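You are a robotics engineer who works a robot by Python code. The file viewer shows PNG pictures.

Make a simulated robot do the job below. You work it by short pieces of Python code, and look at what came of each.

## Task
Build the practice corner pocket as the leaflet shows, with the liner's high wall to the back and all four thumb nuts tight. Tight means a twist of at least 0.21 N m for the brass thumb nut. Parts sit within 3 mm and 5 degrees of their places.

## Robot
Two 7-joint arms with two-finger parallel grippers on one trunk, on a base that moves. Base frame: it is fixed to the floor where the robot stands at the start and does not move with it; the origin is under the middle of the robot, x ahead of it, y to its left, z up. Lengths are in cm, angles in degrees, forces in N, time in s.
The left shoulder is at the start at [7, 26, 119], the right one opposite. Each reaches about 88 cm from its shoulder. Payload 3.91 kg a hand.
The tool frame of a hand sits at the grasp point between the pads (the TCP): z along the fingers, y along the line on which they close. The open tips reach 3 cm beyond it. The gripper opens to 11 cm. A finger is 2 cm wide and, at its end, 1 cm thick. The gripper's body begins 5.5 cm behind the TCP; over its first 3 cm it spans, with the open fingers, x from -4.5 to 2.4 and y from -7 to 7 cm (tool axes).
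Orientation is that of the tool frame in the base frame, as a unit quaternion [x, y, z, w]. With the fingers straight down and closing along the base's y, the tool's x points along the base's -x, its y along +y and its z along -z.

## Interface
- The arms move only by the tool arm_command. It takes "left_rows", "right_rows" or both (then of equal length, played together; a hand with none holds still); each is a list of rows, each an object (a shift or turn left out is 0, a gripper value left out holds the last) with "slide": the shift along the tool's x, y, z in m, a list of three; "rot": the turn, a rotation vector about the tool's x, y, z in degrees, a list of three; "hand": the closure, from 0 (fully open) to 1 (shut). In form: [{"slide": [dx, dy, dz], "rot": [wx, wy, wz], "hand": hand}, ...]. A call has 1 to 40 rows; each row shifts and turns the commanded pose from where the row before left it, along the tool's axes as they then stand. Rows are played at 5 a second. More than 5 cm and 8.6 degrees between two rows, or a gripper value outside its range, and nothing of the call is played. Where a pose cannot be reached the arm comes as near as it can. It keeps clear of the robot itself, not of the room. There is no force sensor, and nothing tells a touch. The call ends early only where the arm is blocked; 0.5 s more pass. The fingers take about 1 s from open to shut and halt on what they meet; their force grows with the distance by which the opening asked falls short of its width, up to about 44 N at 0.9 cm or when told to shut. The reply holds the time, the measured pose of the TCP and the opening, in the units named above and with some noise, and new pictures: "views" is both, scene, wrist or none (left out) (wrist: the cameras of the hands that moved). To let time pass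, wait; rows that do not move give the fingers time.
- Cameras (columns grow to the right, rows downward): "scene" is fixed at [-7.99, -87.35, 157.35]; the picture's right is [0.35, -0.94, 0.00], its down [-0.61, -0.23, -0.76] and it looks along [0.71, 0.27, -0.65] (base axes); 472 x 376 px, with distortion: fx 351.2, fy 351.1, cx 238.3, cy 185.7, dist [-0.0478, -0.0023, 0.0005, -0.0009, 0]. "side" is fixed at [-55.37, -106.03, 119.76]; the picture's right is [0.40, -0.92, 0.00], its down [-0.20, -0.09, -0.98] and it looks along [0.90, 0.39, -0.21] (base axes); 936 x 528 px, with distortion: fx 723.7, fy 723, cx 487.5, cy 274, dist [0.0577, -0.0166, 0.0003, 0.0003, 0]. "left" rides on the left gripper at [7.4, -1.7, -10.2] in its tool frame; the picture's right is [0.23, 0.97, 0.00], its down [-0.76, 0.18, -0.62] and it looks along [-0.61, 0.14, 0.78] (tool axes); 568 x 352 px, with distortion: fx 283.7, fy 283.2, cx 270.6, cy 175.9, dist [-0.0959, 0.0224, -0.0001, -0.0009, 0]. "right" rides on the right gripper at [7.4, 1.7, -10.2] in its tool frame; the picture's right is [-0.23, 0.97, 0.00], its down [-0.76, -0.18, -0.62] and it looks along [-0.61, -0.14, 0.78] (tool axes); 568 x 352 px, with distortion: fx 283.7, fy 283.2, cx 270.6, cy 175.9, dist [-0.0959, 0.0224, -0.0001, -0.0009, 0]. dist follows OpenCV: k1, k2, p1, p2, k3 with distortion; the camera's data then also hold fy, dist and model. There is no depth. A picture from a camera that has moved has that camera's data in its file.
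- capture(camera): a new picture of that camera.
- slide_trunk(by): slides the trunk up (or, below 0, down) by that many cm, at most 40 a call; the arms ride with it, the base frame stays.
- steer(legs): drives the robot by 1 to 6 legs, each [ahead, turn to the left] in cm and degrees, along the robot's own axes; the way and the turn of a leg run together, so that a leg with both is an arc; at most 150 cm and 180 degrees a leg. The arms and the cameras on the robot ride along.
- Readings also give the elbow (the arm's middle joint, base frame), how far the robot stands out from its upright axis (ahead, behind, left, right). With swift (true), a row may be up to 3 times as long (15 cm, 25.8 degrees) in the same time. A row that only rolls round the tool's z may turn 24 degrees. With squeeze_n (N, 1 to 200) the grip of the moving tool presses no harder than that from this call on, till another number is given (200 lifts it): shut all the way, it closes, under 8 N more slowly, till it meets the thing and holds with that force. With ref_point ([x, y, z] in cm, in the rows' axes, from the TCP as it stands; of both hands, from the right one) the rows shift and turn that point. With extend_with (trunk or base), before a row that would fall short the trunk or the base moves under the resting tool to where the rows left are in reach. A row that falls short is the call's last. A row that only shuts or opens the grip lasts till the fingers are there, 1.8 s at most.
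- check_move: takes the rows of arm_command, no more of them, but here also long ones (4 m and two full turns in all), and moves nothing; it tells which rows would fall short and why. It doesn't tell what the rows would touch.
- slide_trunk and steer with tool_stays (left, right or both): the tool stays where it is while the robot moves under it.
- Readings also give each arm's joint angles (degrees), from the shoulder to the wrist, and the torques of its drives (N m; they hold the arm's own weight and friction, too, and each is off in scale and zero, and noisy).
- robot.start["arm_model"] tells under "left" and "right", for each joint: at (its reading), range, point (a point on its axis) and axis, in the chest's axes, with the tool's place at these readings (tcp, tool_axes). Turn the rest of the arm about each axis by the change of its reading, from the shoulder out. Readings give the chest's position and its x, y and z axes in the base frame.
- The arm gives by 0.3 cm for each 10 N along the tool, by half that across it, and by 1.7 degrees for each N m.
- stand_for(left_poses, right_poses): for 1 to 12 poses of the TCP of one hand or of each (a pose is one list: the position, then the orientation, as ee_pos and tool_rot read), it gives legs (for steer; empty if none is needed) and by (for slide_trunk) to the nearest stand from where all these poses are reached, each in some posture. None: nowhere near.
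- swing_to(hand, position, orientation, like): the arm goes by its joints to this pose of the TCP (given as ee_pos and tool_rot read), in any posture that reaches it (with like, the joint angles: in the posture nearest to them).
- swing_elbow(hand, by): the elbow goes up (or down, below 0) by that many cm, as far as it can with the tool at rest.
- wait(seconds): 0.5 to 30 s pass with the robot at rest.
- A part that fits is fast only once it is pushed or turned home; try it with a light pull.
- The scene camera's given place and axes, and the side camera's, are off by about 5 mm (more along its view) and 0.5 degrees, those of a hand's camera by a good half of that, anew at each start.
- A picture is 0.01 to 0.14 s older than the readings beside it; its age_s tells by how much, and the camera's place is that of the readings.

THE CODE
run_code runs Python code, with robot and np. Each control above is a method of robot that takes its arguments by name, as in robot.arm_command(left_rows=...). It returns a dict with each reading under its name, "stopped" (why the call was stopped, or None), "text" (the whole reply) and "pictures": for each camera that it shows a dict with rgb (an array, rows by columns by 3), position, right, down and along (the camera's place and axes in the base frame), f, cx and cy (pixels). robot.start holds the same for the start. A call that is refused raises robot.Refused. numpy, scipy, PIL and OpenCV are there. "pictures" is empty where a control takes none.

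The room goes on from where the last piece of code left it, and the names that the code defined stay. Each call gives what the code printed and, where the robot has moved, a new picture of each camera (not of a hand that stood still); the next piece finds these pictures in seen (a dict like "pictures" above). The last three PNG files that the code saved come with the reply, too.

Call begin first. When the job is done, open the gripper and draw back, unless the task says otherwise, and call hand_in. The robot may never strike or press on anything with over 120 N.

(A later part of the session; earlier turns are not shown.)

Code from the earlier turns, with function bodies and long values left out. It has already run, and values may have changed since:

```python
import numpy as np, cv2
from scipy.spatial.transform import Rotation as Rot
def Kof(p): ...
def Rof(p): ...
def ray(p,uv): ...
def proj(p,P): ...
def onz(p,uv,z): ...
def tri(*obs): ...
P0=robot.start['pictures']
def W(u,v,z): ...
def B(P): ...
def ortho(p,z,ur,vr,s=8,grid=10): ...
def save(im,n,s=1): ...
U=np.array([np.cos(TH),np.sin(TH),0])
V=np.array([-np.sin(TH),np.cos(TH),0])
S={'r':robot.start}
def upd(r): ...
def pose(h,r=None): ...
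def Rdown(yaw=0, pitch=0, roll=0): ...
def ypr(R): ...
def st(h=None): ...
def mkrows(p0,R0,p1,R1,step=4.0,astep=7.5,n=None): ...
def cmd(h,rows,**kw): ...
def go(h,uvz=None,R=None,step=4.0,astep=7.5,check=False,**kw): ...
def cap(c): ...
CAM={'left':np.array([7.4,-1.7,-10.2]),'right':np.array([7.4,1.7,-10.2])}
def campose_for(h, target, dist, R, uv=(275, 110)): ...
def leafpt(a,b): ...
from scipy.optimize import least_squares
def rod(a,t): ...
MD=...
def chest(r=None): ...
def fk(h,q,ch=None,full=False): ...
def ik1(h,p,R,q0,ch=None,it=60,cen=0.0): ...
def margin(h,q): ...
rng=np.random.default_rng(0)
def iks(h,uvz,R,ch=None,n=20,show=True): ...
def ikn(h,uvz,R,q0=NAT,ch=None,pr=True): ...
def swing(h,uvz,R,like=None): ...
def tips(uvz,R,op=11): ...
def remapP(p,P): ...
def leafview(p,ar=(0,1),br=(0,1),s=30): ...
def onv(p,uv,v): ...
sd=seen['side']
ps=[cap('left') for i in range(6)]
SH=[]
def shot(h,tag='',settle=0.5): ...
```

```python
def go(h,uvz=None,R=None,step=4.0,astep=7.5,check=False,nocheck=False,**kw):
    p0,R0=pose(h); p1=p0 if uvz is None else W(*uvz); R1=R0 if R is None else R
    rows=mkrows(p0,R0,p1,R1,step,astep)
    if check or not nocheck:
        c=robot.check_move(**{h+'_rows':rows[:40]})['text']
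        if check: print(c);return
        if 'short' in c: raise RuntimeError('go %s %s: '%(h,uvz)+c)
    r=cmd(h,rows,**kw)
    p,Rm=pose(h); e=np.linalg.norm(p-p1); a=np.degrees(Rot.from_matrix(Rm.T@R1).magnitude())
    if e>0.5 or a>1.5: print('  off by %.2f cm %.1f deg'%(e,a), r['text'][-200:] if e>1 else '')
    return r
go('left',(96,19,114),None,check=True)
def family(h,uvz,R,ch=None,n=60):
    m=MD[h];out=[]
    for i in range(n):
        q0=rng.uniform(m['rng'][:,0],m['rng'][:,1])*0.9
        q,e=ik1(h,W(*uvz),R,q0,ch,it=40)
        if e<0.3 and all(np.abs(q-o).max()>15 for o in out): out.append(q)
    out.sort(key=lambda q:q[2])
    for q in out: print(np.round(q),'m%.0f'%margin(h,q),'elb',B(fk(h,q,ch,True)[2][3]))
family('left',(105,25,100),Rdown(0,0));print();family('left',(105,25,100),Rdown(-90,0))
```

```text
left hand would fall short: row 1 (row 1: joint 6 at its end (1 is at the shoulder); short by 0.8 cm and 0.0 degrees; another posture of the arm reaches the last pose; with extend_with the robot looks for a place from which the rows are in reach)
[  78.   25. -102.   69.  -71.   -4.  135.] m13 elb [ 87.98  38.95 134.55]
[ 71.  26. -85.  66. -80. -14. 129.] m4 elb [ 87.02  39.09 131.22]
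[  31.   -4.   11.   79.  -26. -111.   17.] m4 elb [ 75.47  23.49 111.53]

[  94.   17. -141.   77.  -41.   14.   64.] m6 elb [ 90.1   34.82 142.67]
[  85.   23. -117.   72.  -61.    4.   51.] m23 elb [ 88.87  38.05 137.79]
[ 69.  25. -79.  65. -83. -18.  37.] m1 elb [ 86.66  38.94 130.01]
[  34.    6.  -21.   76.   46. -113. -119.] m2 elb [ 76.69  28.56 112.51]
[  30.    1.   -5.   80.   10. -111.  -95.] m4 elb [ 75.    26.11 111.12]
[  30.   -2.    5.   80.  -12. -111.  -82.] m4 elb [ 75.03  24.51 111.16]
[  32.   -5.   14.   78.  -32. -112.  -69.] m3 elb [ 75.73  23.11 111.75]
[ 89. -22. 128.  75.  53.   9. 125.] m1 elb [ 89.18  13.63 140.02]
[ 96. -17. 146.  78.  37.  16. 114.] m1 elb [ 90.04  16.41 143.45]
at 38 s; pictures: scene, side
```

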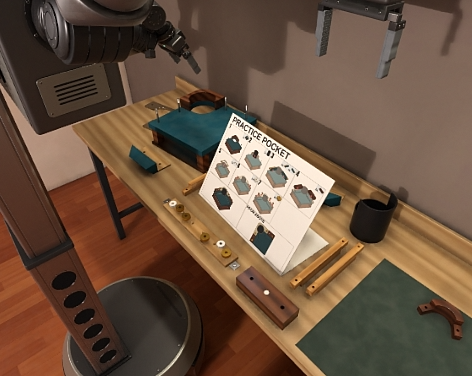

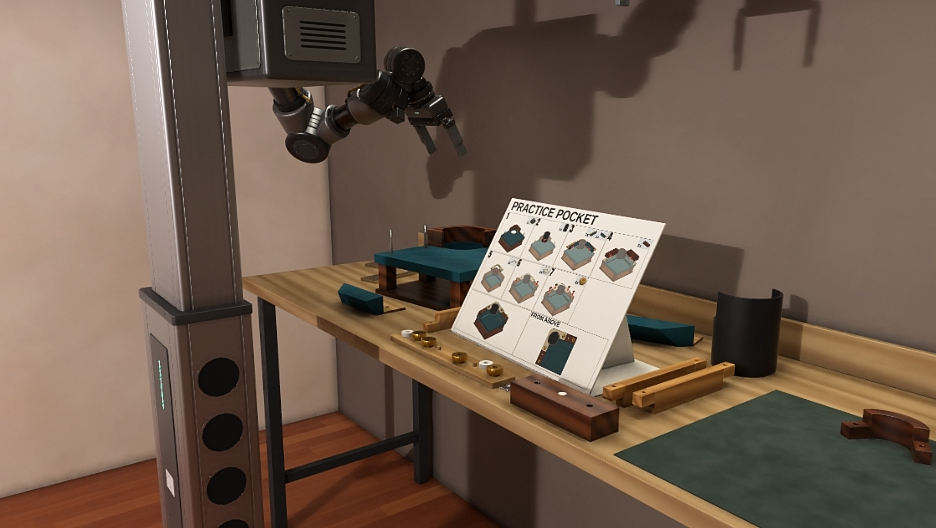

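```python
UP=[85,23,-117,72,-61,4,130]
q,e=ikn('left',(95,25,116),Rdown(-10,0),UP)
r=swing('left',(95,25,116),Rdown(-10,0),q)
p=shot('left','s0')
```

```text
left [ 105.   35. -114.  112.  -72.    6.  156.] e0.01 m12 elb [ 84.99  45.16 149.66]
left uvz [ 94.95  24.94 116.04] ypr [-10.01   0.22   0.08] open 11.0 q [104.5, 36.1, -110.9, 112.6, -74.2, 6.0, 155.4] elb [ 85.12  45.49 148.56]
at 42 s; pictures: scene, left, side
```

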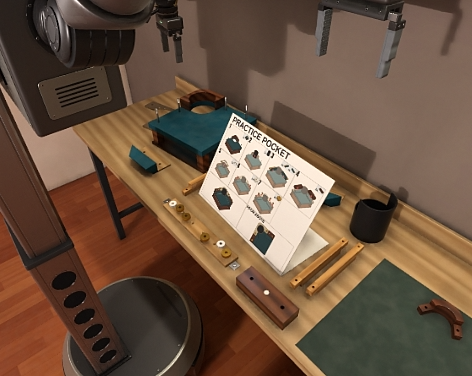

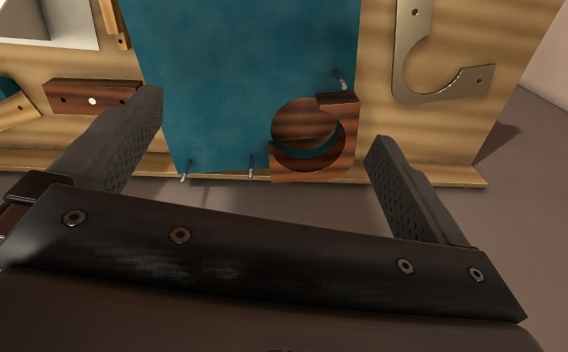

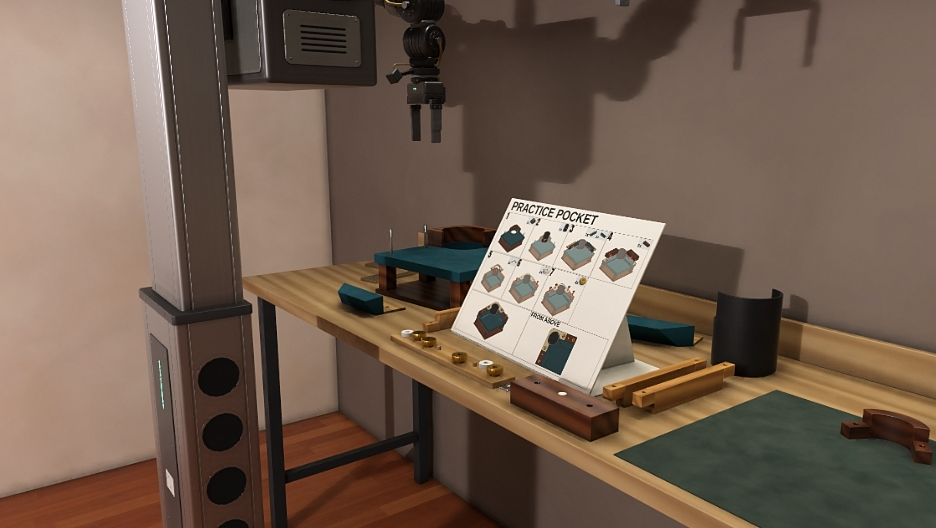

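```python
def ov(p,z,ur,vr,s=20,grid=5): return ortho(p,z,ur,vr,s,grid)
go('left',(100,28,108),Rdown(0,-8));a=shot('left','s1');st('left')
go('left',(104,28,104),Rdown(-90,0));b=shot('left','s2');st('left')
go('left',(100,28,106),Rdown(-180,0));c=shot('left','s3');st('left')
save(a['rgb'][:240],'a.png',2.4);save(b['rgb'][:240],'b.png',2.4);save(c['rgb'][:240],'c.png',2.4)
```

```text
left uvz [100.    28.07 107.9 ] ypr [-0.03 -8.01 -0.18] open 11.0 q [95.4, 30.5, -119.2, 86.9, -68.3, 12.8, 146.2] elb [ 87.51  42.48 144.51]
left uvz [104.06  27.99 104.01] ypr [-90.07  -0.06  -0.1 ] open 11.0 q [93.3, 26.9, -126.2, 80.9, -56.1, 8.2, 55.6] elb [ 87.94  40.4  142.98]
left uvz [ 99.81  28.   106.1 ] ypr [-179.85    0.33    0.09] open 11.0 q [97.4, 31.8, -125.7, 94.4, -58.0, 4.2, -27.9] elb [ 86.66  43.29 144.99]
at 50 s; pictures: scene, left, side, a.png, b.png, c.png
```

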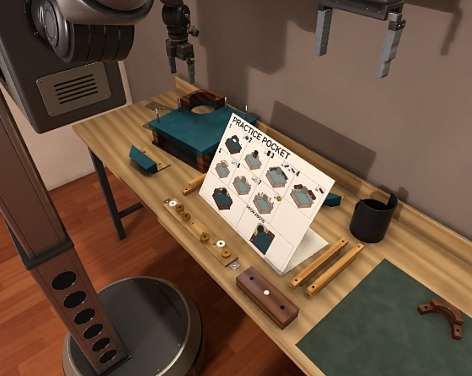

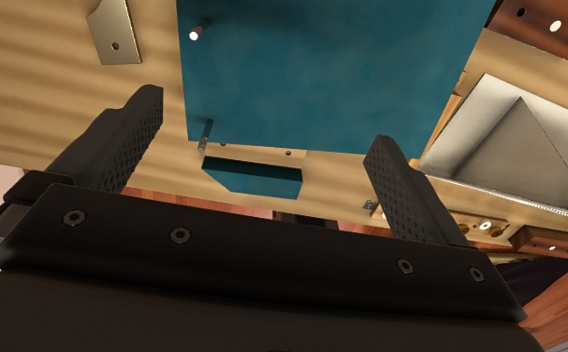

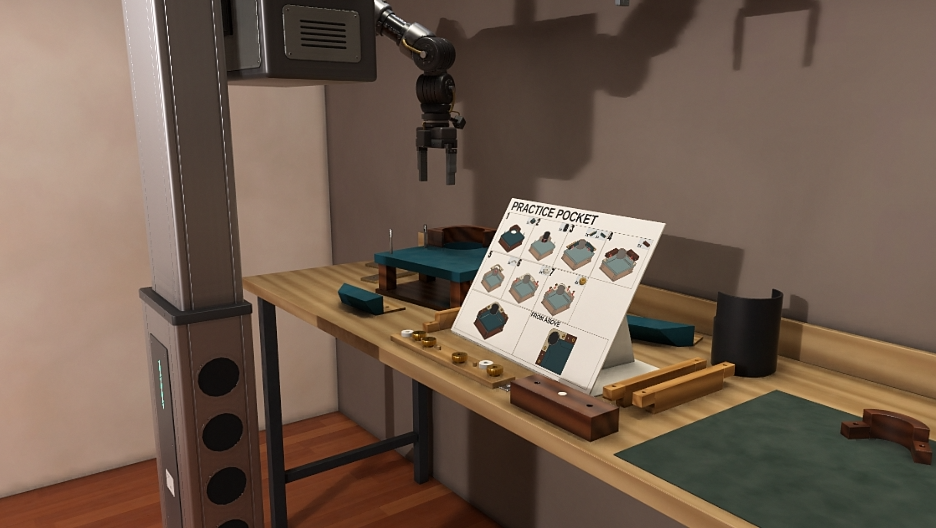

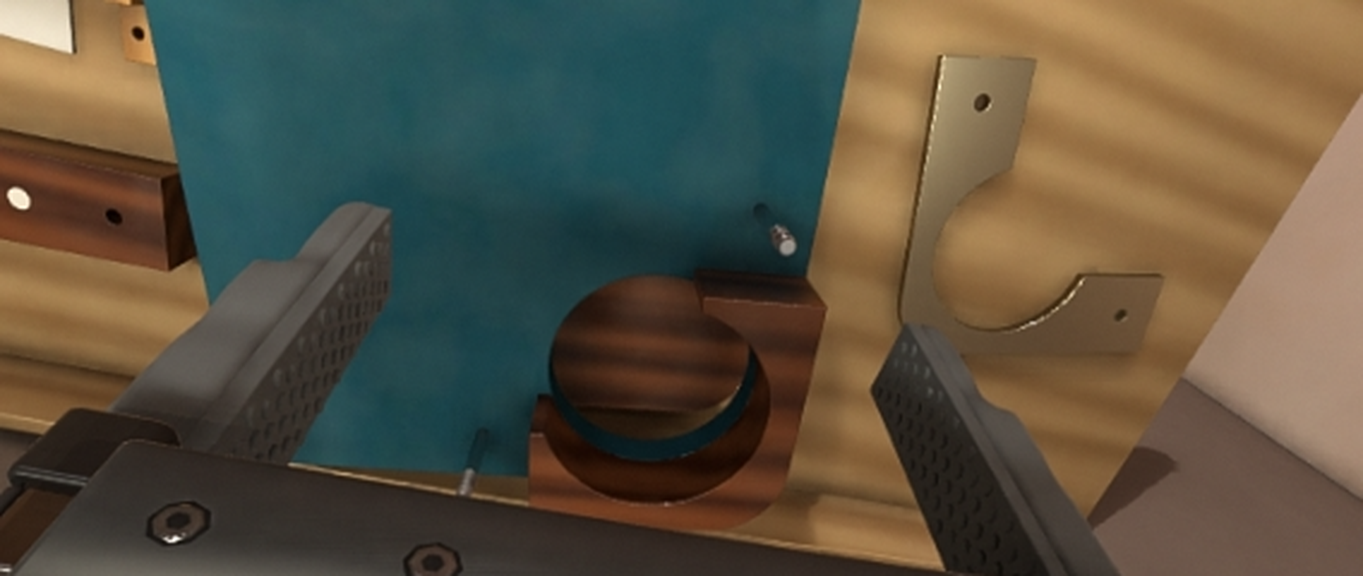

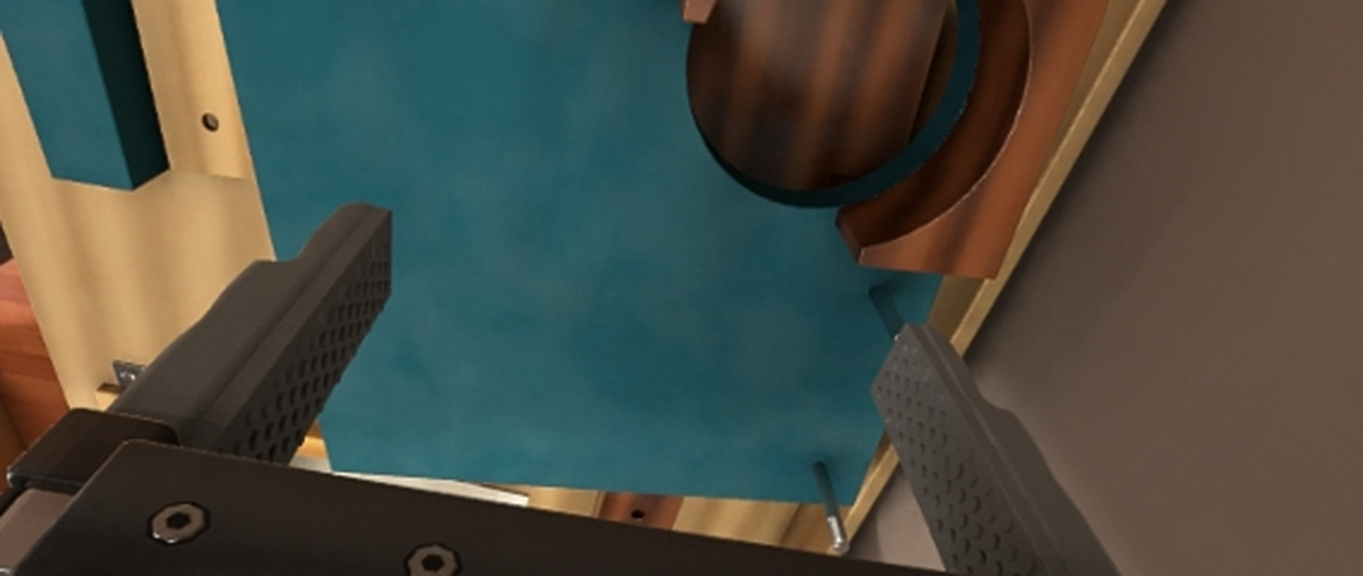

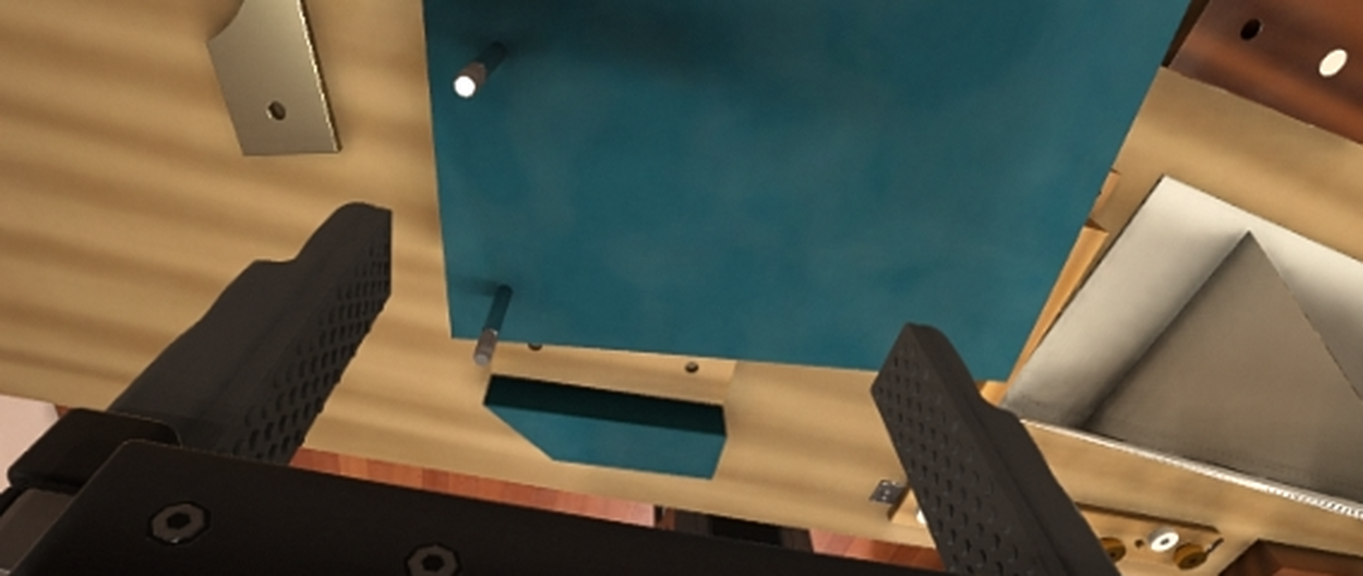

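```python
def goy(h,uvz,yaw,pitch=0,roll=0,**kw):
    # go, taking the long way in yaw if needed: YAW[h] is the unwrapped yaw
    y0=YAW[h];n=int(np.ceil(abs(yaw-y0)/150)) or 1
    p0=B(pose(h)[0]);uvz=p0 if uvz is None else np.array(uvz,float)
    for i in range(1,n+1):
        r=go(h,p0+(uvz-p0)*i/n,Rdown(y0+(yaw-y0)*i/n,pitch,roll),**kw);YAW[h]=y0+(yaw-y0)*i/n
    return r
YAW={'left':-180,'right':0}
C0=len(SH)
tgt=(80.2,25.5,76.8)
goy('left',(82,25,106),-180)
for yaw,pitch,roll,d,uv in [(-180,0,0,38,(275,70)),(-240,0,0,28,(275,90)),(-290,0,0,28,(275,90)),(-180,-12,0,28,(275,110)),(-120,0,0,28,(275,100)),(-90,20,0,30,(275,90)),(-90,-22,0,28,(275,90)),(-60,0,0,28,(275,80)),(-10,0,0,27,(275,90)),(-10,-12,18,28,(275,90)),(-20,0,-18,28,(275,90)),(-10,0,0,42,(275,60))]:
    R=Rdown(yaw,pitch,roll);t=campose_for('left',tgt,d,R,uv);tp=B(tips(t,R))
    print(yaw,pitch,roll,t,'tips zmin %.1f umax %.1f'%(tp[:,2].min(),tp[:,0].max()))
```

```text
off by 0.53 cm 0.1 deg 
-180 0 0 [ 84.    26.96 102.77] tips zmin 99.8 umax 85.0
-240 0 0 [82.35 23.83 92.64] tips zmin 89.6 umax 88.7
-290 0 0 [80.3  22.77 92.64] tips zmin 89.6 umax 86.9
-180 -12 0 [81.18 26.93 92.43] tips zmin 89.3 umax 82.8
-120 0 0 [80.82 29.03 92.28] tips zmin 89.3 umax 87.1
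-90 20 0 [78.98 34.59 92.32] tips zmin 89.2 umax 85.7
-90 -22 0 [79.17 21.91 92.43] tips zmin 89.3 umax 85.9
-60 0 0 [78.64 26.55 92.96] tips zmin 90.0 umax 84.9
-10 0 0 [77.9  24.96 91.71] tips zmin 88.7 umax 80.0
-10 -12 18 [79.76 19.61 91.75] tips zmin 86.7 umax 81.8
-20 0 -18 [79.16 30.04 92.18] tips zmin 87.3 umax 82.0
-10 0 0 [ 76.26  24.68 106.97] tips zmin 104.0 umax 78.4
at 52 s; pictures: scene, left, side
```

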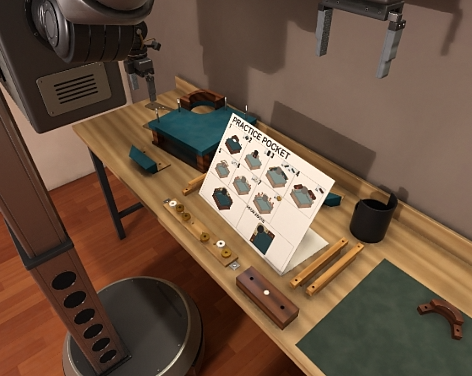

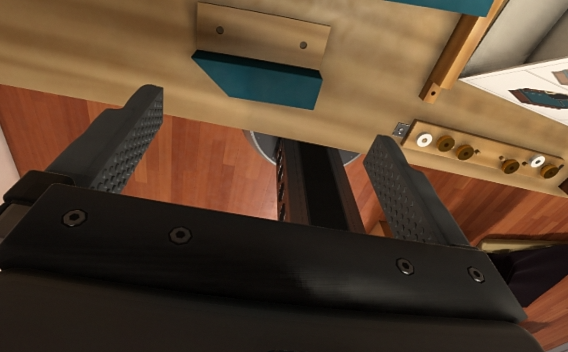

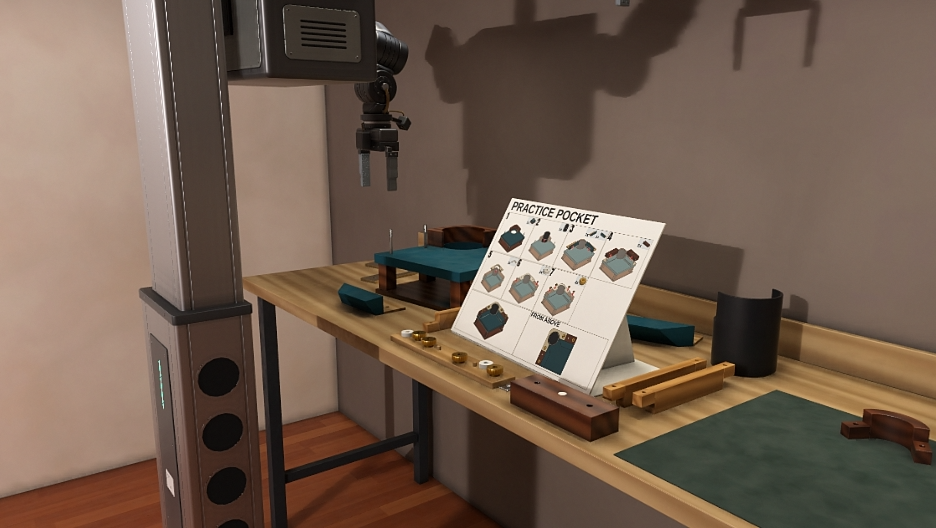

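```python
for yaw,pitch,roll,d,uv in [(-180,0,0,38,(275,70)),(-240,0,0,31,(275,90)),(-290,0,0,31,(275,90)),(-180,-12,0,31,(275,110)),(-120,0,0,31,(275,100)),(-90,15,0,32,(275,90)),(-90,-22,0,31,(275,90)),(-60,0,0,30,(275,80)),(-10,0,0,28,(275,70)),(-20,-12,18,30,(275,90)),(-20,0,-18,30,(275,70)),(-20,0,0,42,(275,60))]:
    R=Rdown(yaw,pitch,roll);t=campose_for('left',tgt,d,R,uv)
    try: goy('left',t,yaw,pitch,roll)
    except RuntimeError as e: print(e);continue
    shot('left','cal')
st('left')
CL=SH[C0:]
def mosaic(ims,nc):
    h=max(i.shape[0] for i in ims);w=max(i.shape[1] for i in ims);nr=-(-len(ims)//nc);M=np.zeros((nr*h,nc*w,3),'u1')
    for k,i in enumerate(ims): M[k//nc*h:k//nc*h+i.shape[0],k%nc*w:k%nc*w+i.shape[1]]=i
    return M
save(mosaic([ortho(p,76.8,(75,86),(14,37),18,5) for p in CL],3),'a.png')
```

```text
go left [78.17 19.18 93.57]: left hand would fall short: row 4 (row 4: joint 5, 7 at its end (1 is at the shoulder); short by 1.7 cm and 6.0 degrees; the last pose is in reach with the trunk moved by -5.0 cm; with extend_with the robot looks for a place from which the rows are in reach)
left uvz [ 76.31  25.35 106.77] ypr [-19.93  -0.46  -0.09] open 11.0 q [103.9, 24.8, -147.0, 143.2, -44.2, -28.2, 169.8] elb [ 88.29  40.01 148.58]
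at 79 s; pictures: scene, left, side, a.png
```

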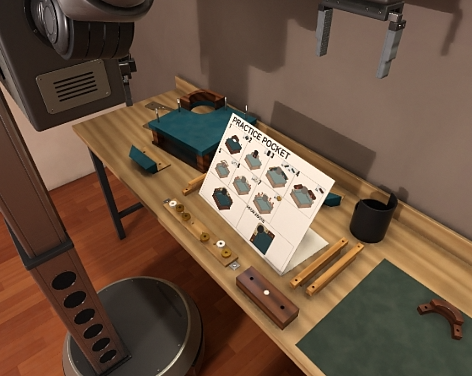

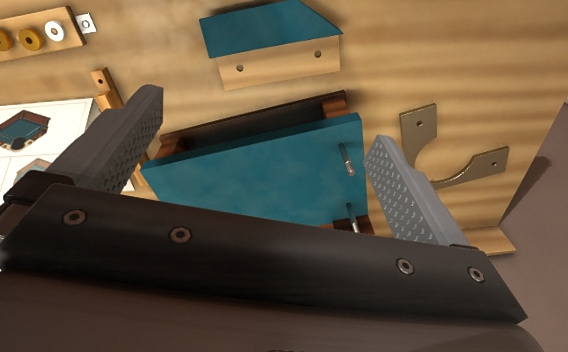

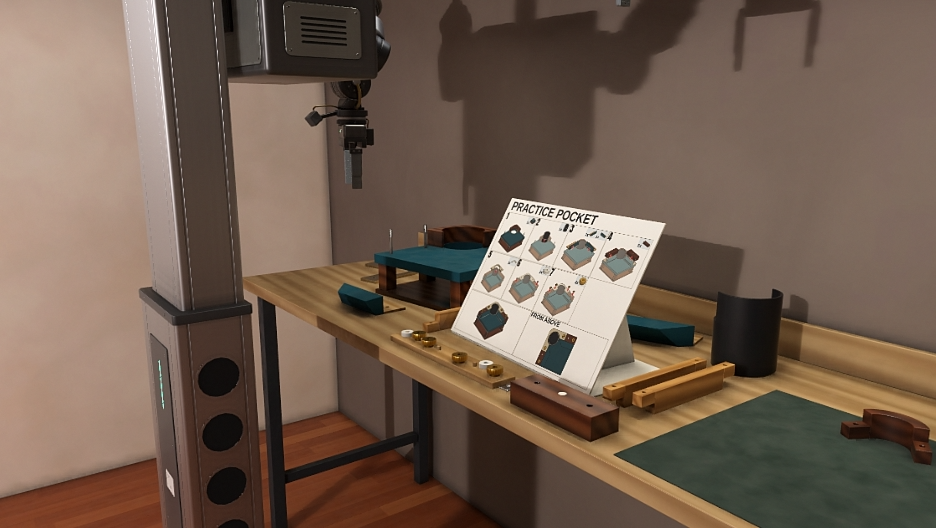

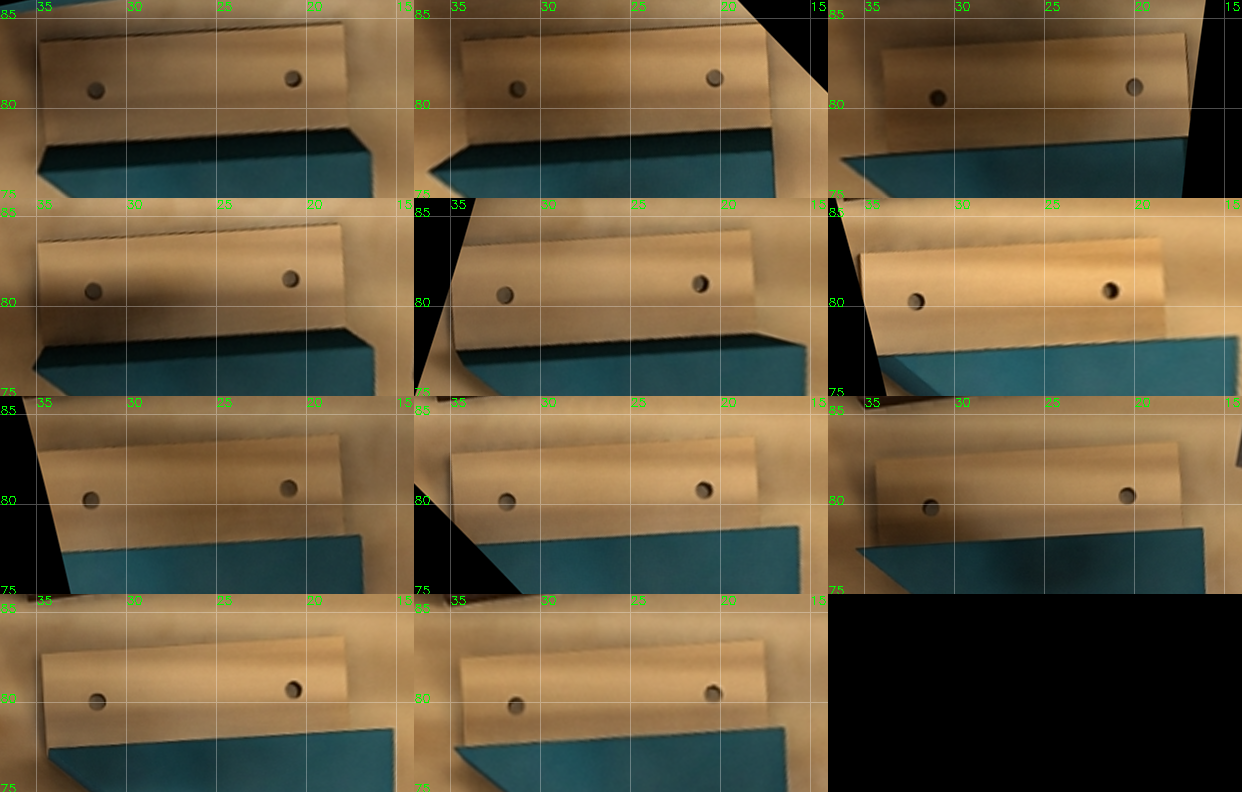

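```python
from scipy import ndimage as ndi
def sample(p,Pw,ch=None):
    sh=Pw.shape[:-1];uv=proj(p,Pw.reshape(-1,3))
    g=p['rgb'].astype('f4');g=g.mean(2) if ch is None else g@np.array(ch,'f4')
    return ndi.map_coordinates(g,[uv[:,1],uv[:,0]],order=3,mode='nearest').reshape(sh)
def findcirc(p,c,r,search=1.0,pol=1,ch=None,fixr=False,ax=None,band=None):
    # c in bench coords; pol=+1 dark inside, -1 bright inside, 0 either
    a1,a2=(U,V) if ax is None else ax
    c=W(*c);s=0.03;n=int((search+r*1.7)/s);g=np.arange(-n,n+1)*s
    A,Bb=np.meshgrid(g,g,indexing='ij');im=np.log(sample(p,c+A[...,None]*a1+Bb[...,None]*a2,ch).clip(0)+10)
    th=np.linspace(0,2*np.pi,48,endpoint=False)
    gi=ndi.gaussian_filter(im,1.5,order=(1,0));gj=ndi.gaussian_filter(im,1.5,order=(0,1))
    if search>0:
        sc_=np.zeros_like(im)
        for t in th:
            gr=gi*np.cos(t)+gj*np.sin(t);gr=np.abs(gr) if pol==0 else gr*pol
            gr=np.sign(gr)*np.sqrt(np.abs(gr))
            sc_+=np.roll(gr,(-int(round(r*np.cos(t)/s)),-int(round(r*np.sin(t)/s))),(0,1))
        sc_[(A**2+Bb**2)>search**2]=-1e9
        i,j=np.unravel_index(sc_.argmax(),sc_.shape);x=np.array([g[i],g[j],r])
    else: x=np.array([0,0,r])
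    band=band or min(0.2,r*0.45)
    for it in range(3):
        rr=x[2]+np.linspace(-band,band,41)
        Pw=c+(x[0]+np.cos(th)[:,None]*rr)[...,None]*a1+(x[1]+np.sin(th)[:,None]*rr)[...,None]*a2
        pr=sample(p,Pw,ch);d=ndi.gaussian_filter1d(pr,2,axis=1,order=1);d=np.abs(d) if pol==0 else d*pol
        k=d.argmax(1);e=rr[k];pts=np.c_[x[0]+np.cos(th)*e,x[1]+np.sin(th)*e];ok=(k>0)&(k<40)
        if ok.sum()<8: return None
        f=lambda y:np.r_[np.linalg.norm(pts[ok]-y[:2],axis=1)-y[2],(y[2]-r)*(10 if fixr else 0)]
        so=least_squares(f,x,loss='soft_l1',f_scale=0.02);x=so.x
    Pw=c+x[0]*a1+x[1]*a2
    return dict(c=B(Pw),r=x[2],uv=proj(p,Pw)[0],res=float(np.median(np.abs(so.fun))),n=int(ok.sum()))
obs=[]
for i,p in enumerate(CL):
    for j,c in enumerate([(80.4,31.6,76.8),(81.1,20.7,76.8)]):
        f=findcirc(p,c,0.45,1.2);obs.append((i,j,f['uv']));print(i,j,f['c'],round(f['r'],3),round(f['res'],3),f['n'])
# nominal camera in tool
def camintool(p): return p['Rt'].T@(p['position']-p['tcp']), Rof(p)@p['Rt']
T=np.array([camintool(p)[0] for p in SH]);print(T.mean(0),T.std(0))
Rm=Rot.from_matrix([camintool(p)[1] for p in SH]);print(np.degrees((Rm*Rm.mean().inv()).as_rotvec()).std(0))
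CT={'left':(T.mean(0),Rm.mean().as_matrix())}
```

```text
0 0 [80.98 31.69 76.8 ] 0.488 0.01 48
0 1 [81.64 20.75 76.8 ] 0.469 0.009 48
1 0 [81.06 31.26 76.8 ] 0.478 0.01 48
1 1 [81.68 20.31 76.8 ] 0.487 0.009 48
2 0 [80.56 30.92 76.8 ] 0.471 0.01 48
2 1 [81.18 20.   76.8 ] 0.489 0.01 48
3 0 [80.83 31.83 76.8 ] 0.491 0.01 48
3 1 [81.52 20.88 76.8 ] 0.478 0.008 48
4 0 [80.61 31.97 76.8 ] 0.49 0.009 48
4 1 [81.25 21.11 76.8 ] 0.473 0.01 48
5 0 [80.26 32.13 76.8 ] 0.477 0.0 48
5 1 [80.87 21.33 76.8 ] 0.452 0.01 48
6 0 [80.22 31.97 76.8 ] 0.483 0.01 48
6 1 [80.87 20.99 76.8 ] 0.496 0.0 48
7 0 [80.12 31.87 76.8 ] 0.495 0.001 48
7 1 [80.78 20.91 76.8 ] 0.471 0.007 48
8 0 [79.82 31.31 76.8 ] 0.478 0.009 48
8 1 [80.46 20.4  76.8 ] 0.48 0.001 48
9 0 [80.02 31.62 76.8 ] 0.487 0.01 48
9 1 [80.69 20.72 76.8 ] 0.471 0.01 48
10 0 [79.8  31.35 76.8 ] 0.477 0.01 48
10 1 [80.46 20.4  76.8 ] 0.492 0.01 48
[  7.37  -1.79 -10.27] [0.12 0.15 0.07]
[0.05 0.09 0.06]
at 79 s; pictures: none, as the robot has not moved
```

```python
for p in SH: print(camintool(p)[0], B(p['position']-p['tcp']-p['Rt']@CAM['left']), B(p['tcp']-fk('left',p['q'])[0]))
def corr(p,x,src):
    q=dict(p)
    if src=='cam': Rc=Rof(p);pos=np.array(p['position'])
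    else: Rc=CT[p['h']][1]@p['Rt'].T;pos=p['tcp']+p['Rt']@CT[p['h']][0]
    q['position']=pos+Rc.T@x[:3];R2=Rot.from_rotvec(np.radians(x[3:6])).as_matrix()@Rc
    q['right'],q['down'],q['along']=R2;return q
for src in ['cam','tcp']:
    def res(x):
        X=x[6:].reshape(-1,3);qs=[corr(p,x,src) for p in CL]
        return np.r_[np.concatenate([proj(qs[i],W(*X[j]))[0]-uv for i,j,uv in obs]),x[:3]/0.4*0.5,x[3:6]/0.4*0.5]
    so=least_squares(res,np.r_[np.zeros(6),80.4,31.6,76.8,81.1,20.7,76.8]);print(src,so.x,'rms px',so.fun[:-6].std());print(so.fun[:-6].reshape(-1,4))
```

```text
[  7.39  -1.63 -10.32] [0.02 0.07 0.12] [-0.09 -0.04 -1.13]
[  7.62  -1.5  -10.16] [-0.22  0.2  -0.01] [ 0.1  -0.09 -0.29]
[  7.22  -1.86 -10.28] [-0.16 -0.18  0.08] [0.03 0.13 0.06]
[  7.28  -1.87 -10.18] [-0.12  0.17 -0.02] [-0.11 -0.07 -0.45]
[  7.35  -1.86 -10.31] [-0.05  0.16  0.11] [-0.15  0.04 -1.02]
[  7.42  -1.89 -10.2 ] [ 0.18  0.08 -0.  ] [-0.14  0.03 -0.96]
[  7.39  -1.52 -10.36] [-0.16  0.07  0.16] [ 0.19 -0.09 -1.36]
[  7.23  -1.73 -10.27] [-0.19  0.03  0.03] [-0.09  0.13 -0.75]
[  7.22  -1.69 -10.29] [-0.08 -0.16  0.09] [-0.05  0.1  -1.27]
[  7.35  -1.94 -10.22] [-0.24 -0.04  0.03] [ 0.05  0.06 -0.45]
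[  7.37  -1.96 -10.24] [-0.26 -0.04  0.03] [ 0.01 -0.12 -0.54]
[  7.39  -1.87 -10.35] [-0.14 -0.09  0.15] [-0.04  0.14 -0.48]
[  7.63  -1.94 -10.35] [-0.27 -0.19  0.15] [ 0.01  0.13 -0.52]
[  7.38  -1.62 -10.2 ] [ 0.05  0.07 -0.03] [-0.07 -0.03 -0.42]
[  7.39  -1.91 -10.35] [-0.06 -0.2   0.15] [-0.11 -0.03 -0.09]
cam [-0.04  0.12  0.8   0.08 -0.33  0.05 80.47 31.46 76.48 81.16 20.61 76.4 ] rms px 0.6420884863327775
[[-0.68 -0.43 -0.83 -0.63]
 [ 1.    0.16  0.86 -0.07]
 [ 0.07  0.19 -0.12  0.08]
 [ 0.8  -0.41  0.71 -0.26]
 [-1.   -0.72 -0.64 -0.38]
 [-0.07 -0.16 -0.07 -0.1 ]
 [ 0.43  0.83  0.37  0.79]
 [-0.9  -0.45 -0.77 -0.8 ]
 [ 0.5   1.37  0.67  1.19]
 [-0.55 -0.5  -0.8  -0.8 ]
 [ 0.38  0.7   0.77  0.4 ]]
tcp [-0.12  0.23  0.15  0.38 -0.51  0.18 80.52 31.57 76.61 81.25 20.53 76.6 ] rms px 0.8305809213806626
[[-0.84 -0.81 -0.42 -1.05]
 [-0.39 -1.46 -0.58 -1.6 ]
 [ 1.73  1.11  2.1   1.41]
 [ 0.82 -0.4   0.69 -0.29]
 [ 0.25  0.32  0.12  0.42]
 [-1.14  0.22 -0.91  0.23]
 [-0.7  -0.61 -0.57 -0.39]
 [-0.76  0.36 -0.74  0.21]
 [-0.46 -0.23 -0.92 -0.06]
 [ 1.05  0.76  0.83  0.35]
 [ 0.56  0.86  0.44  0.72]]
at 79 s; pictures: none, as the robot has not moved
```

```python
for i in range(12):
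    r=upd(robot.wait(seconds=0.5 if i<6 else 4));p=cap('left');P,R=pose('left')
    f=findcirc(p,(79.8,31.35,76.8),0.48,0.5)
    print(r['t'],B(P),ypr(R),B(p['position']),p['along']*100,f['uv'],r['chest position'],r['left_joint angles'][:4])
```

```text
79.1 [ 76.41  25.45 106.87] [-20.03  -0.31  -0.14] [ 68.86  26.33 117.1 ] [ 50.05 -36.21 -78.64] [316.48  53.92] [40.26, -22.76, 142.84] [103.9, 24.8, -147.0, 143.2]
79.6 [ 76.25  25.52 106.8 ] [-20.03  -0.31  -0.14] [ 68.77  26.28 117.16] [ 50.12 -36.29 -78.55] [316.66  54.24] [40.26, -22.72, 142.84] [103.9, 24.8, -147.0, 143.3]
80.1 [ 76.25  25.48 106.81] [-20.03  -0.26   0.01] [ 68.78  26.23 117.17] [ 50.12 -36.25 -78.57] [316.95  54.22] [40.22, -22.77, 142.84] [103.9, 24.8, -147.0, 143.3]
80.6 [ 76.25  25.39 106.67] [-20.03  -0.26   0.01] [ 68.75  26.28 116.97] [ 50.04 -36.11 -78.69] [316.95  54.19] [40.22, -22.8, 142.84] [103.9, 24.8, -147.0, 143.3]
81.1 [ 76.25  25.4  106.67] [-20.03  -0.26   0.01] [ 68.75  26.3  116.97] [ 50.04 -36.11 -78.69] [316.91  54.18] [40.23, -22.79, 142.84] [103.9, 24.8, -147.0, 143.3]
81.6 [ 76.25  25.4  106.67] [-20.03  -0.26   0.01] [ 68.75  26.31 116.96] [ 50.04 -36.12 -78.68] [316.91  54.18] [40.23, -22.78, 142.84] [103.9, 24.8, -147.0, 143.3]
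85.6 [ 76.25  25.4  106.67] [-20.03  -0.26   0.01] [ 68.75  26.31 116.96] [ 50.04 -36.12 -78.69] [316.9   54.21] [40.23, -22.78, 142.84] [103.9, 24.8, -147.0, 143.3]
89.6 [ 76.25  25.4  106.67] [-20.03  -0.26   0.01] [ 68.75  26.31 116.96] [ 50.04 -36.12 -78.69] [316.92  54.21] [40.23, -22.78, 142.84] [103.9, 24.8, -147.0, 143.3]
93.6 [ 76.25  25.4  106.67] [-20.03  -0.26   0.01] [ 68.75  26.31 116.96] [ 50.04 -36.12 -78.69] [316.93  54.18] [40.23, -22.78, 142.84] [103.9, 24.8, -147.0, 143.3]
97.6 [ 76.25  25.4  106.67] [-20.03  -0.26   0.01] [ 68.75  26.31 116.96] [ 50.04 -36.12 -78.69] [316.9   54.18] [40.23, -22.78, 142.84] [103.9, 24.8, -147.0, 143.3]
101.6 [ 76.25  25.4  106.67] [-20.03  -0.26   0.01] [ 68.75  26.3  116.96] [ 50.04 -36.12 -78.69] [316.9   54.21] [40.23, -22.78, 142.84] [103.9, 24.8, -147.0, 143.3]
105.6 [ 76.25  25.4  106.67] [-20.03  -0.26   0.01] [ 68.75  26.31 116.96] [ 50.03 -36.12 -78.69] [316.91  54.22] [40.23, -22.78, 142.84] [103.9, 24.8, -147.0, 143.3]
at 106 s; pictures: scene, side
```

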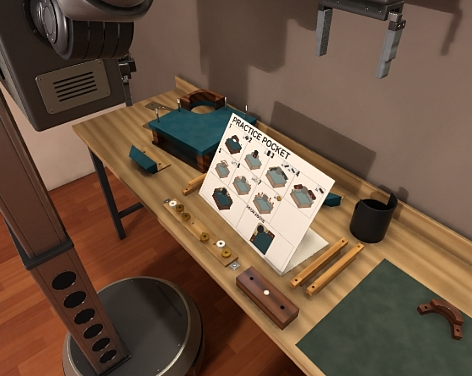

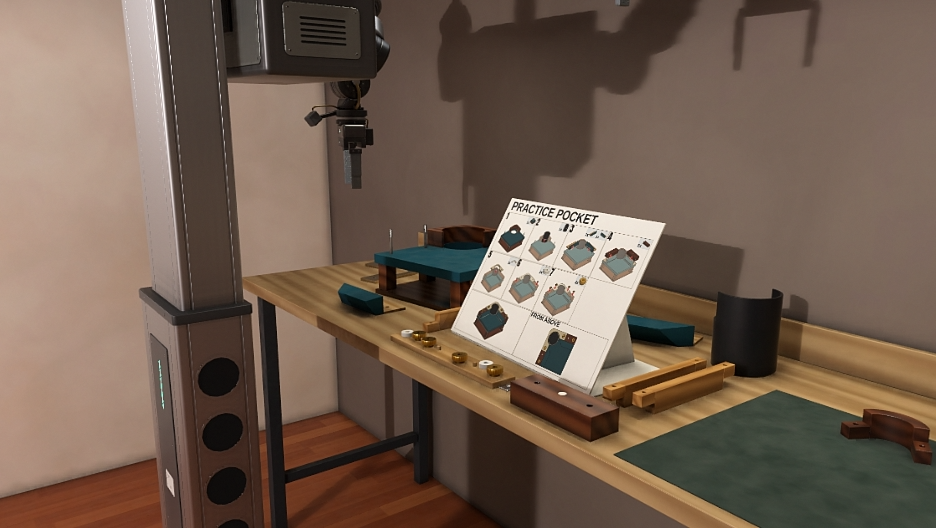

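```python
def zoom(p,c,hw,s,pts=None,hh=None):
    hh=hh or hw;x0=int(round(c[0]))-hw;y0=int(round(c[1]))-hh
    im=cv2.copyMakeBorder(p['rgb'],300,300,300,300,cv2.BORDER_CONSTANT)[y0+300:y0+300+2*hh,x0+300:x0+300+2*hw]
    im=cv2.resize(im,None,fx=s,fy=s,interpolation=cv2.INTER_CUBIC)
    stp=10 if hw<=60 else 20
    for x in range(-(-x0//stp)*stp,x0+2*hw,stp):
        X=int((x-x0+.5)*s);cv2.line(im,(X,0),(X,6),(0,255,0),1);cv2.putText(im,str(x),(X-10,17),0,0.35,(0,255,0),1)
    for y in range(-(-y0//stp)*stp,y0+2*hh,stp):
        Y=int((y-y0+.5)*s);cv2.line(im,(0,Y),(6,Y),(0,255,0),1);cv2.putText(im,str(y),(8,Y+4),0,0.35,(0,255,0),1)
    if pts is not None:
        for u in pts: cv2.circle(im,(int((u[0]-x0+.5)*s*16),int((u[1]-y0+.5)*s*16)),24,(255,0,0),-1,cv2.LINE_AA,4)
    return im
def toolcam(h,rgb=None,x=None):
    q={k:P0[h][k] for k in ('f','fy','cx','cy','dist')};q['rgb']=rgb
    t,Rc=CT[h];x=np.zeros(6) if x is None else x
    q['position']=t+Rc.T@x[:3];q['right'],q['down'],q['along']=Rot.from_rotvec(np.radians(x[3:6])).as_matrix()@Rc;return q
CT['left']=(CAM['left'].astype(float),CT['left'][1])
p=CL[-1];tc=toolcam('left',p['rgb'],np.array([-0.04,0.12,0.8,0.08,-0.33,0.05]));tn=toolcam('left',p['rgb'])
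F=np.array([[x,y,z] for y in(-5.5,5.5) for x in(-1,1) for z in (3,2,1,0)])
save(mosaic([zoom(p,(150,115),45,7,proj(tc,F)),zoom(p,(385,160),45,7,proj(tc,F)),zoom(p,(150,115),45,7,proj(tn,F)),zoom(p,(385,160),45,7,proj(tn,F))],2),'a.png')
```

```text
at 106 s; pictures: a.png
```

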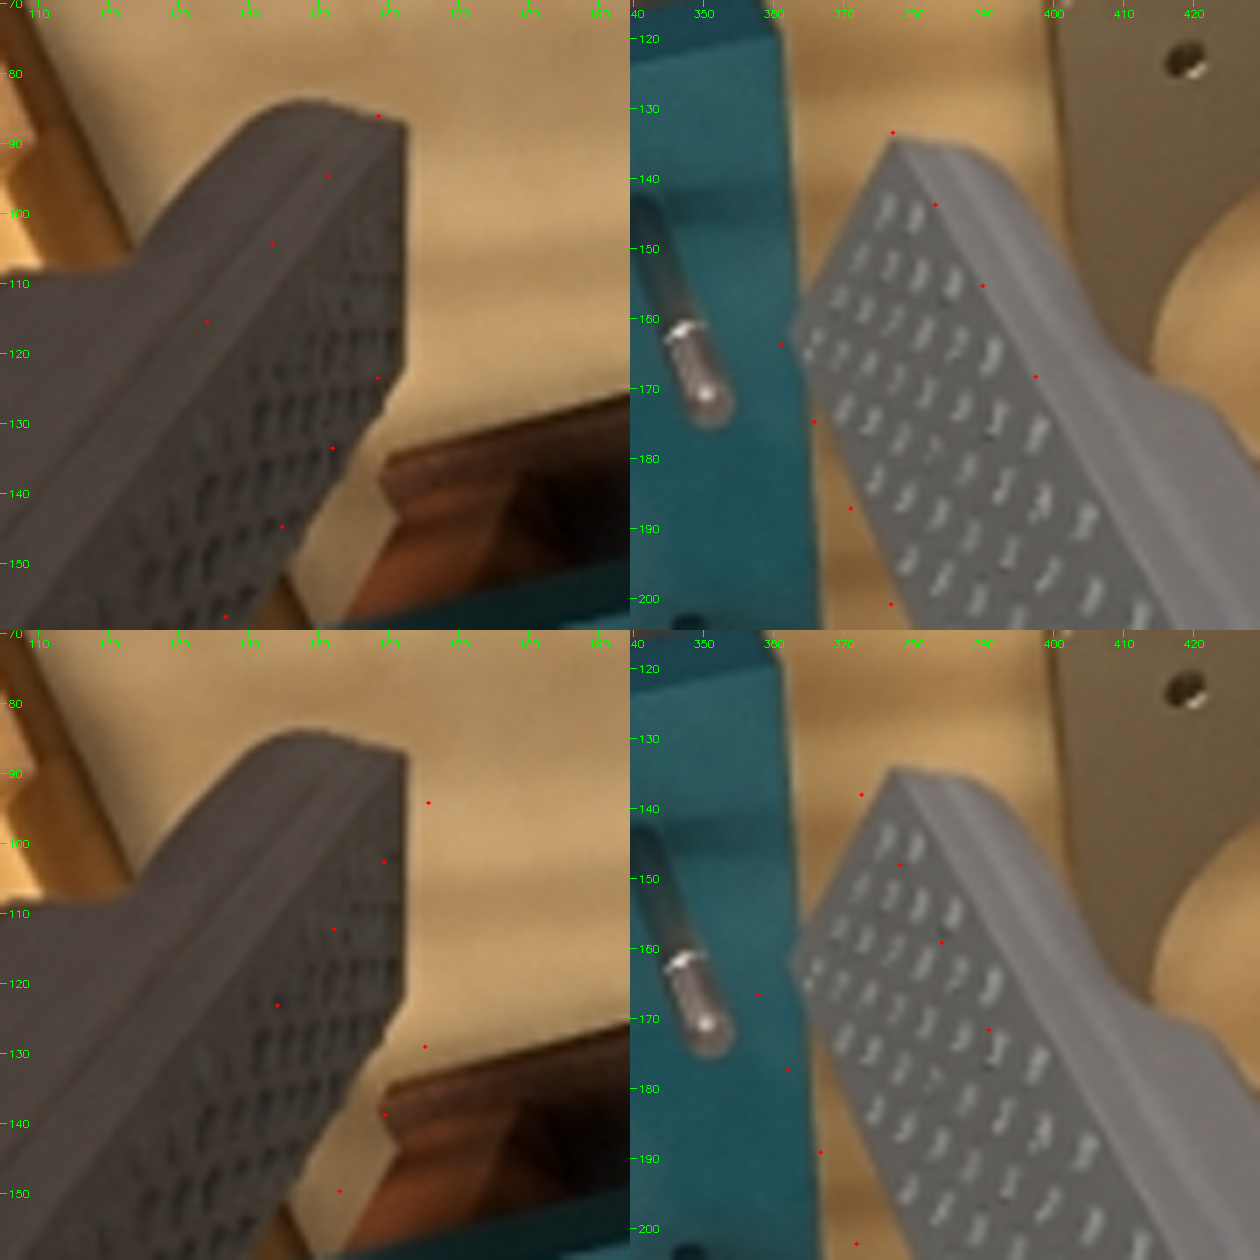

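```python
LOG=[]
def upd(r):
    if 'left_ee_pos' in r:
        S['r']=r;LOG.append({k:v for k,v in r.items() if k not in('pictures','text')})
    if r.get('stopped'): print('STOPPED:',r['stopped'])
    return r
def shot(h,tag='',settle=0.6):
    if settle: upd(robot.wait(seconds=settle))
    p=cap(h);P,R=pose(h);p=dict(p);p['tcp']=P;p['Rt']=R;p['tag']=tag;p['h']=h;p['q']=S['r'][h+'_joint angles'];p['open']=S['r'][h+'_opening'];p['ch']=chest();SH.append(p);return p
C0=len(SH)
for yaw,pitch,roll,d,uv in [(-25,0,0,22,(275,60)),(-30,-15,0,26,(275,60)),(-40,0,-25,28,(275,60)),(-90,-30,0,30,(275,90)),(-90,25,0,34,(275,90)),(-150,0,15,34,(275,90)),(-180,0,-25,33,(275,90)),(-180,0,25,35,(275,90)),(-270,-25,0,32,(275,90)),(-270,20,0,35,(275,90)),(-180,-15,0,45,(275,120))]:
    R=Rdown(yaw,pitch,roll);t=campose_for('left',tgt,d,R,uv);tp=B(tips(t,R))
    if (tp[:,0].max()>84 and tp[:,2].min()<91) or tp[:,2].min()<83: print('skip',yaw,t,tp[:,0].max(),tp[:,2].min());continue
    try: goy('left',t,yaw,pitch,roll)
    except RuntimeError as e: print(str(e)[:150]);continue
    shot('left','cal')
st('left');CL2=SH[C0:]
save(mosaic([ortho(p,76.8,(75,86),(14,37),18,5) for p in CL2],3),'a.png')
```

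```text
skip -25 [81.63 24.86 87.75] 85.36928050756069 84.74648977332001
skip -30 [83.8  23.1  90.96] 87.31441633229466 87.79975386635448
skip -40 [84.47 30.63 92.13] 88.32624166325627 86.5784568736102
skip -90 [78.98 19.45 93.75] 85.67576117521307 90.64726538167669
  off by 0.51 cm 0.3 deg 
skip -180 [84.5  18.22 96.01] 85.49973974126999 90.4591712914131
skip -180 [85.21 36.5  96.33] 86.20881487710453 90.78048025470379
left uvz [ 84.59  29.16 108.93] ypr [179.81 -14.85   0.05] open 11.0 q [97.6, 44.7, -124.1, 139.9, -66.2, -32.7, -0.2] elb [ 82.27  50.2  144.69]
at 123 s; pictures: scene, left, side, a.png
```

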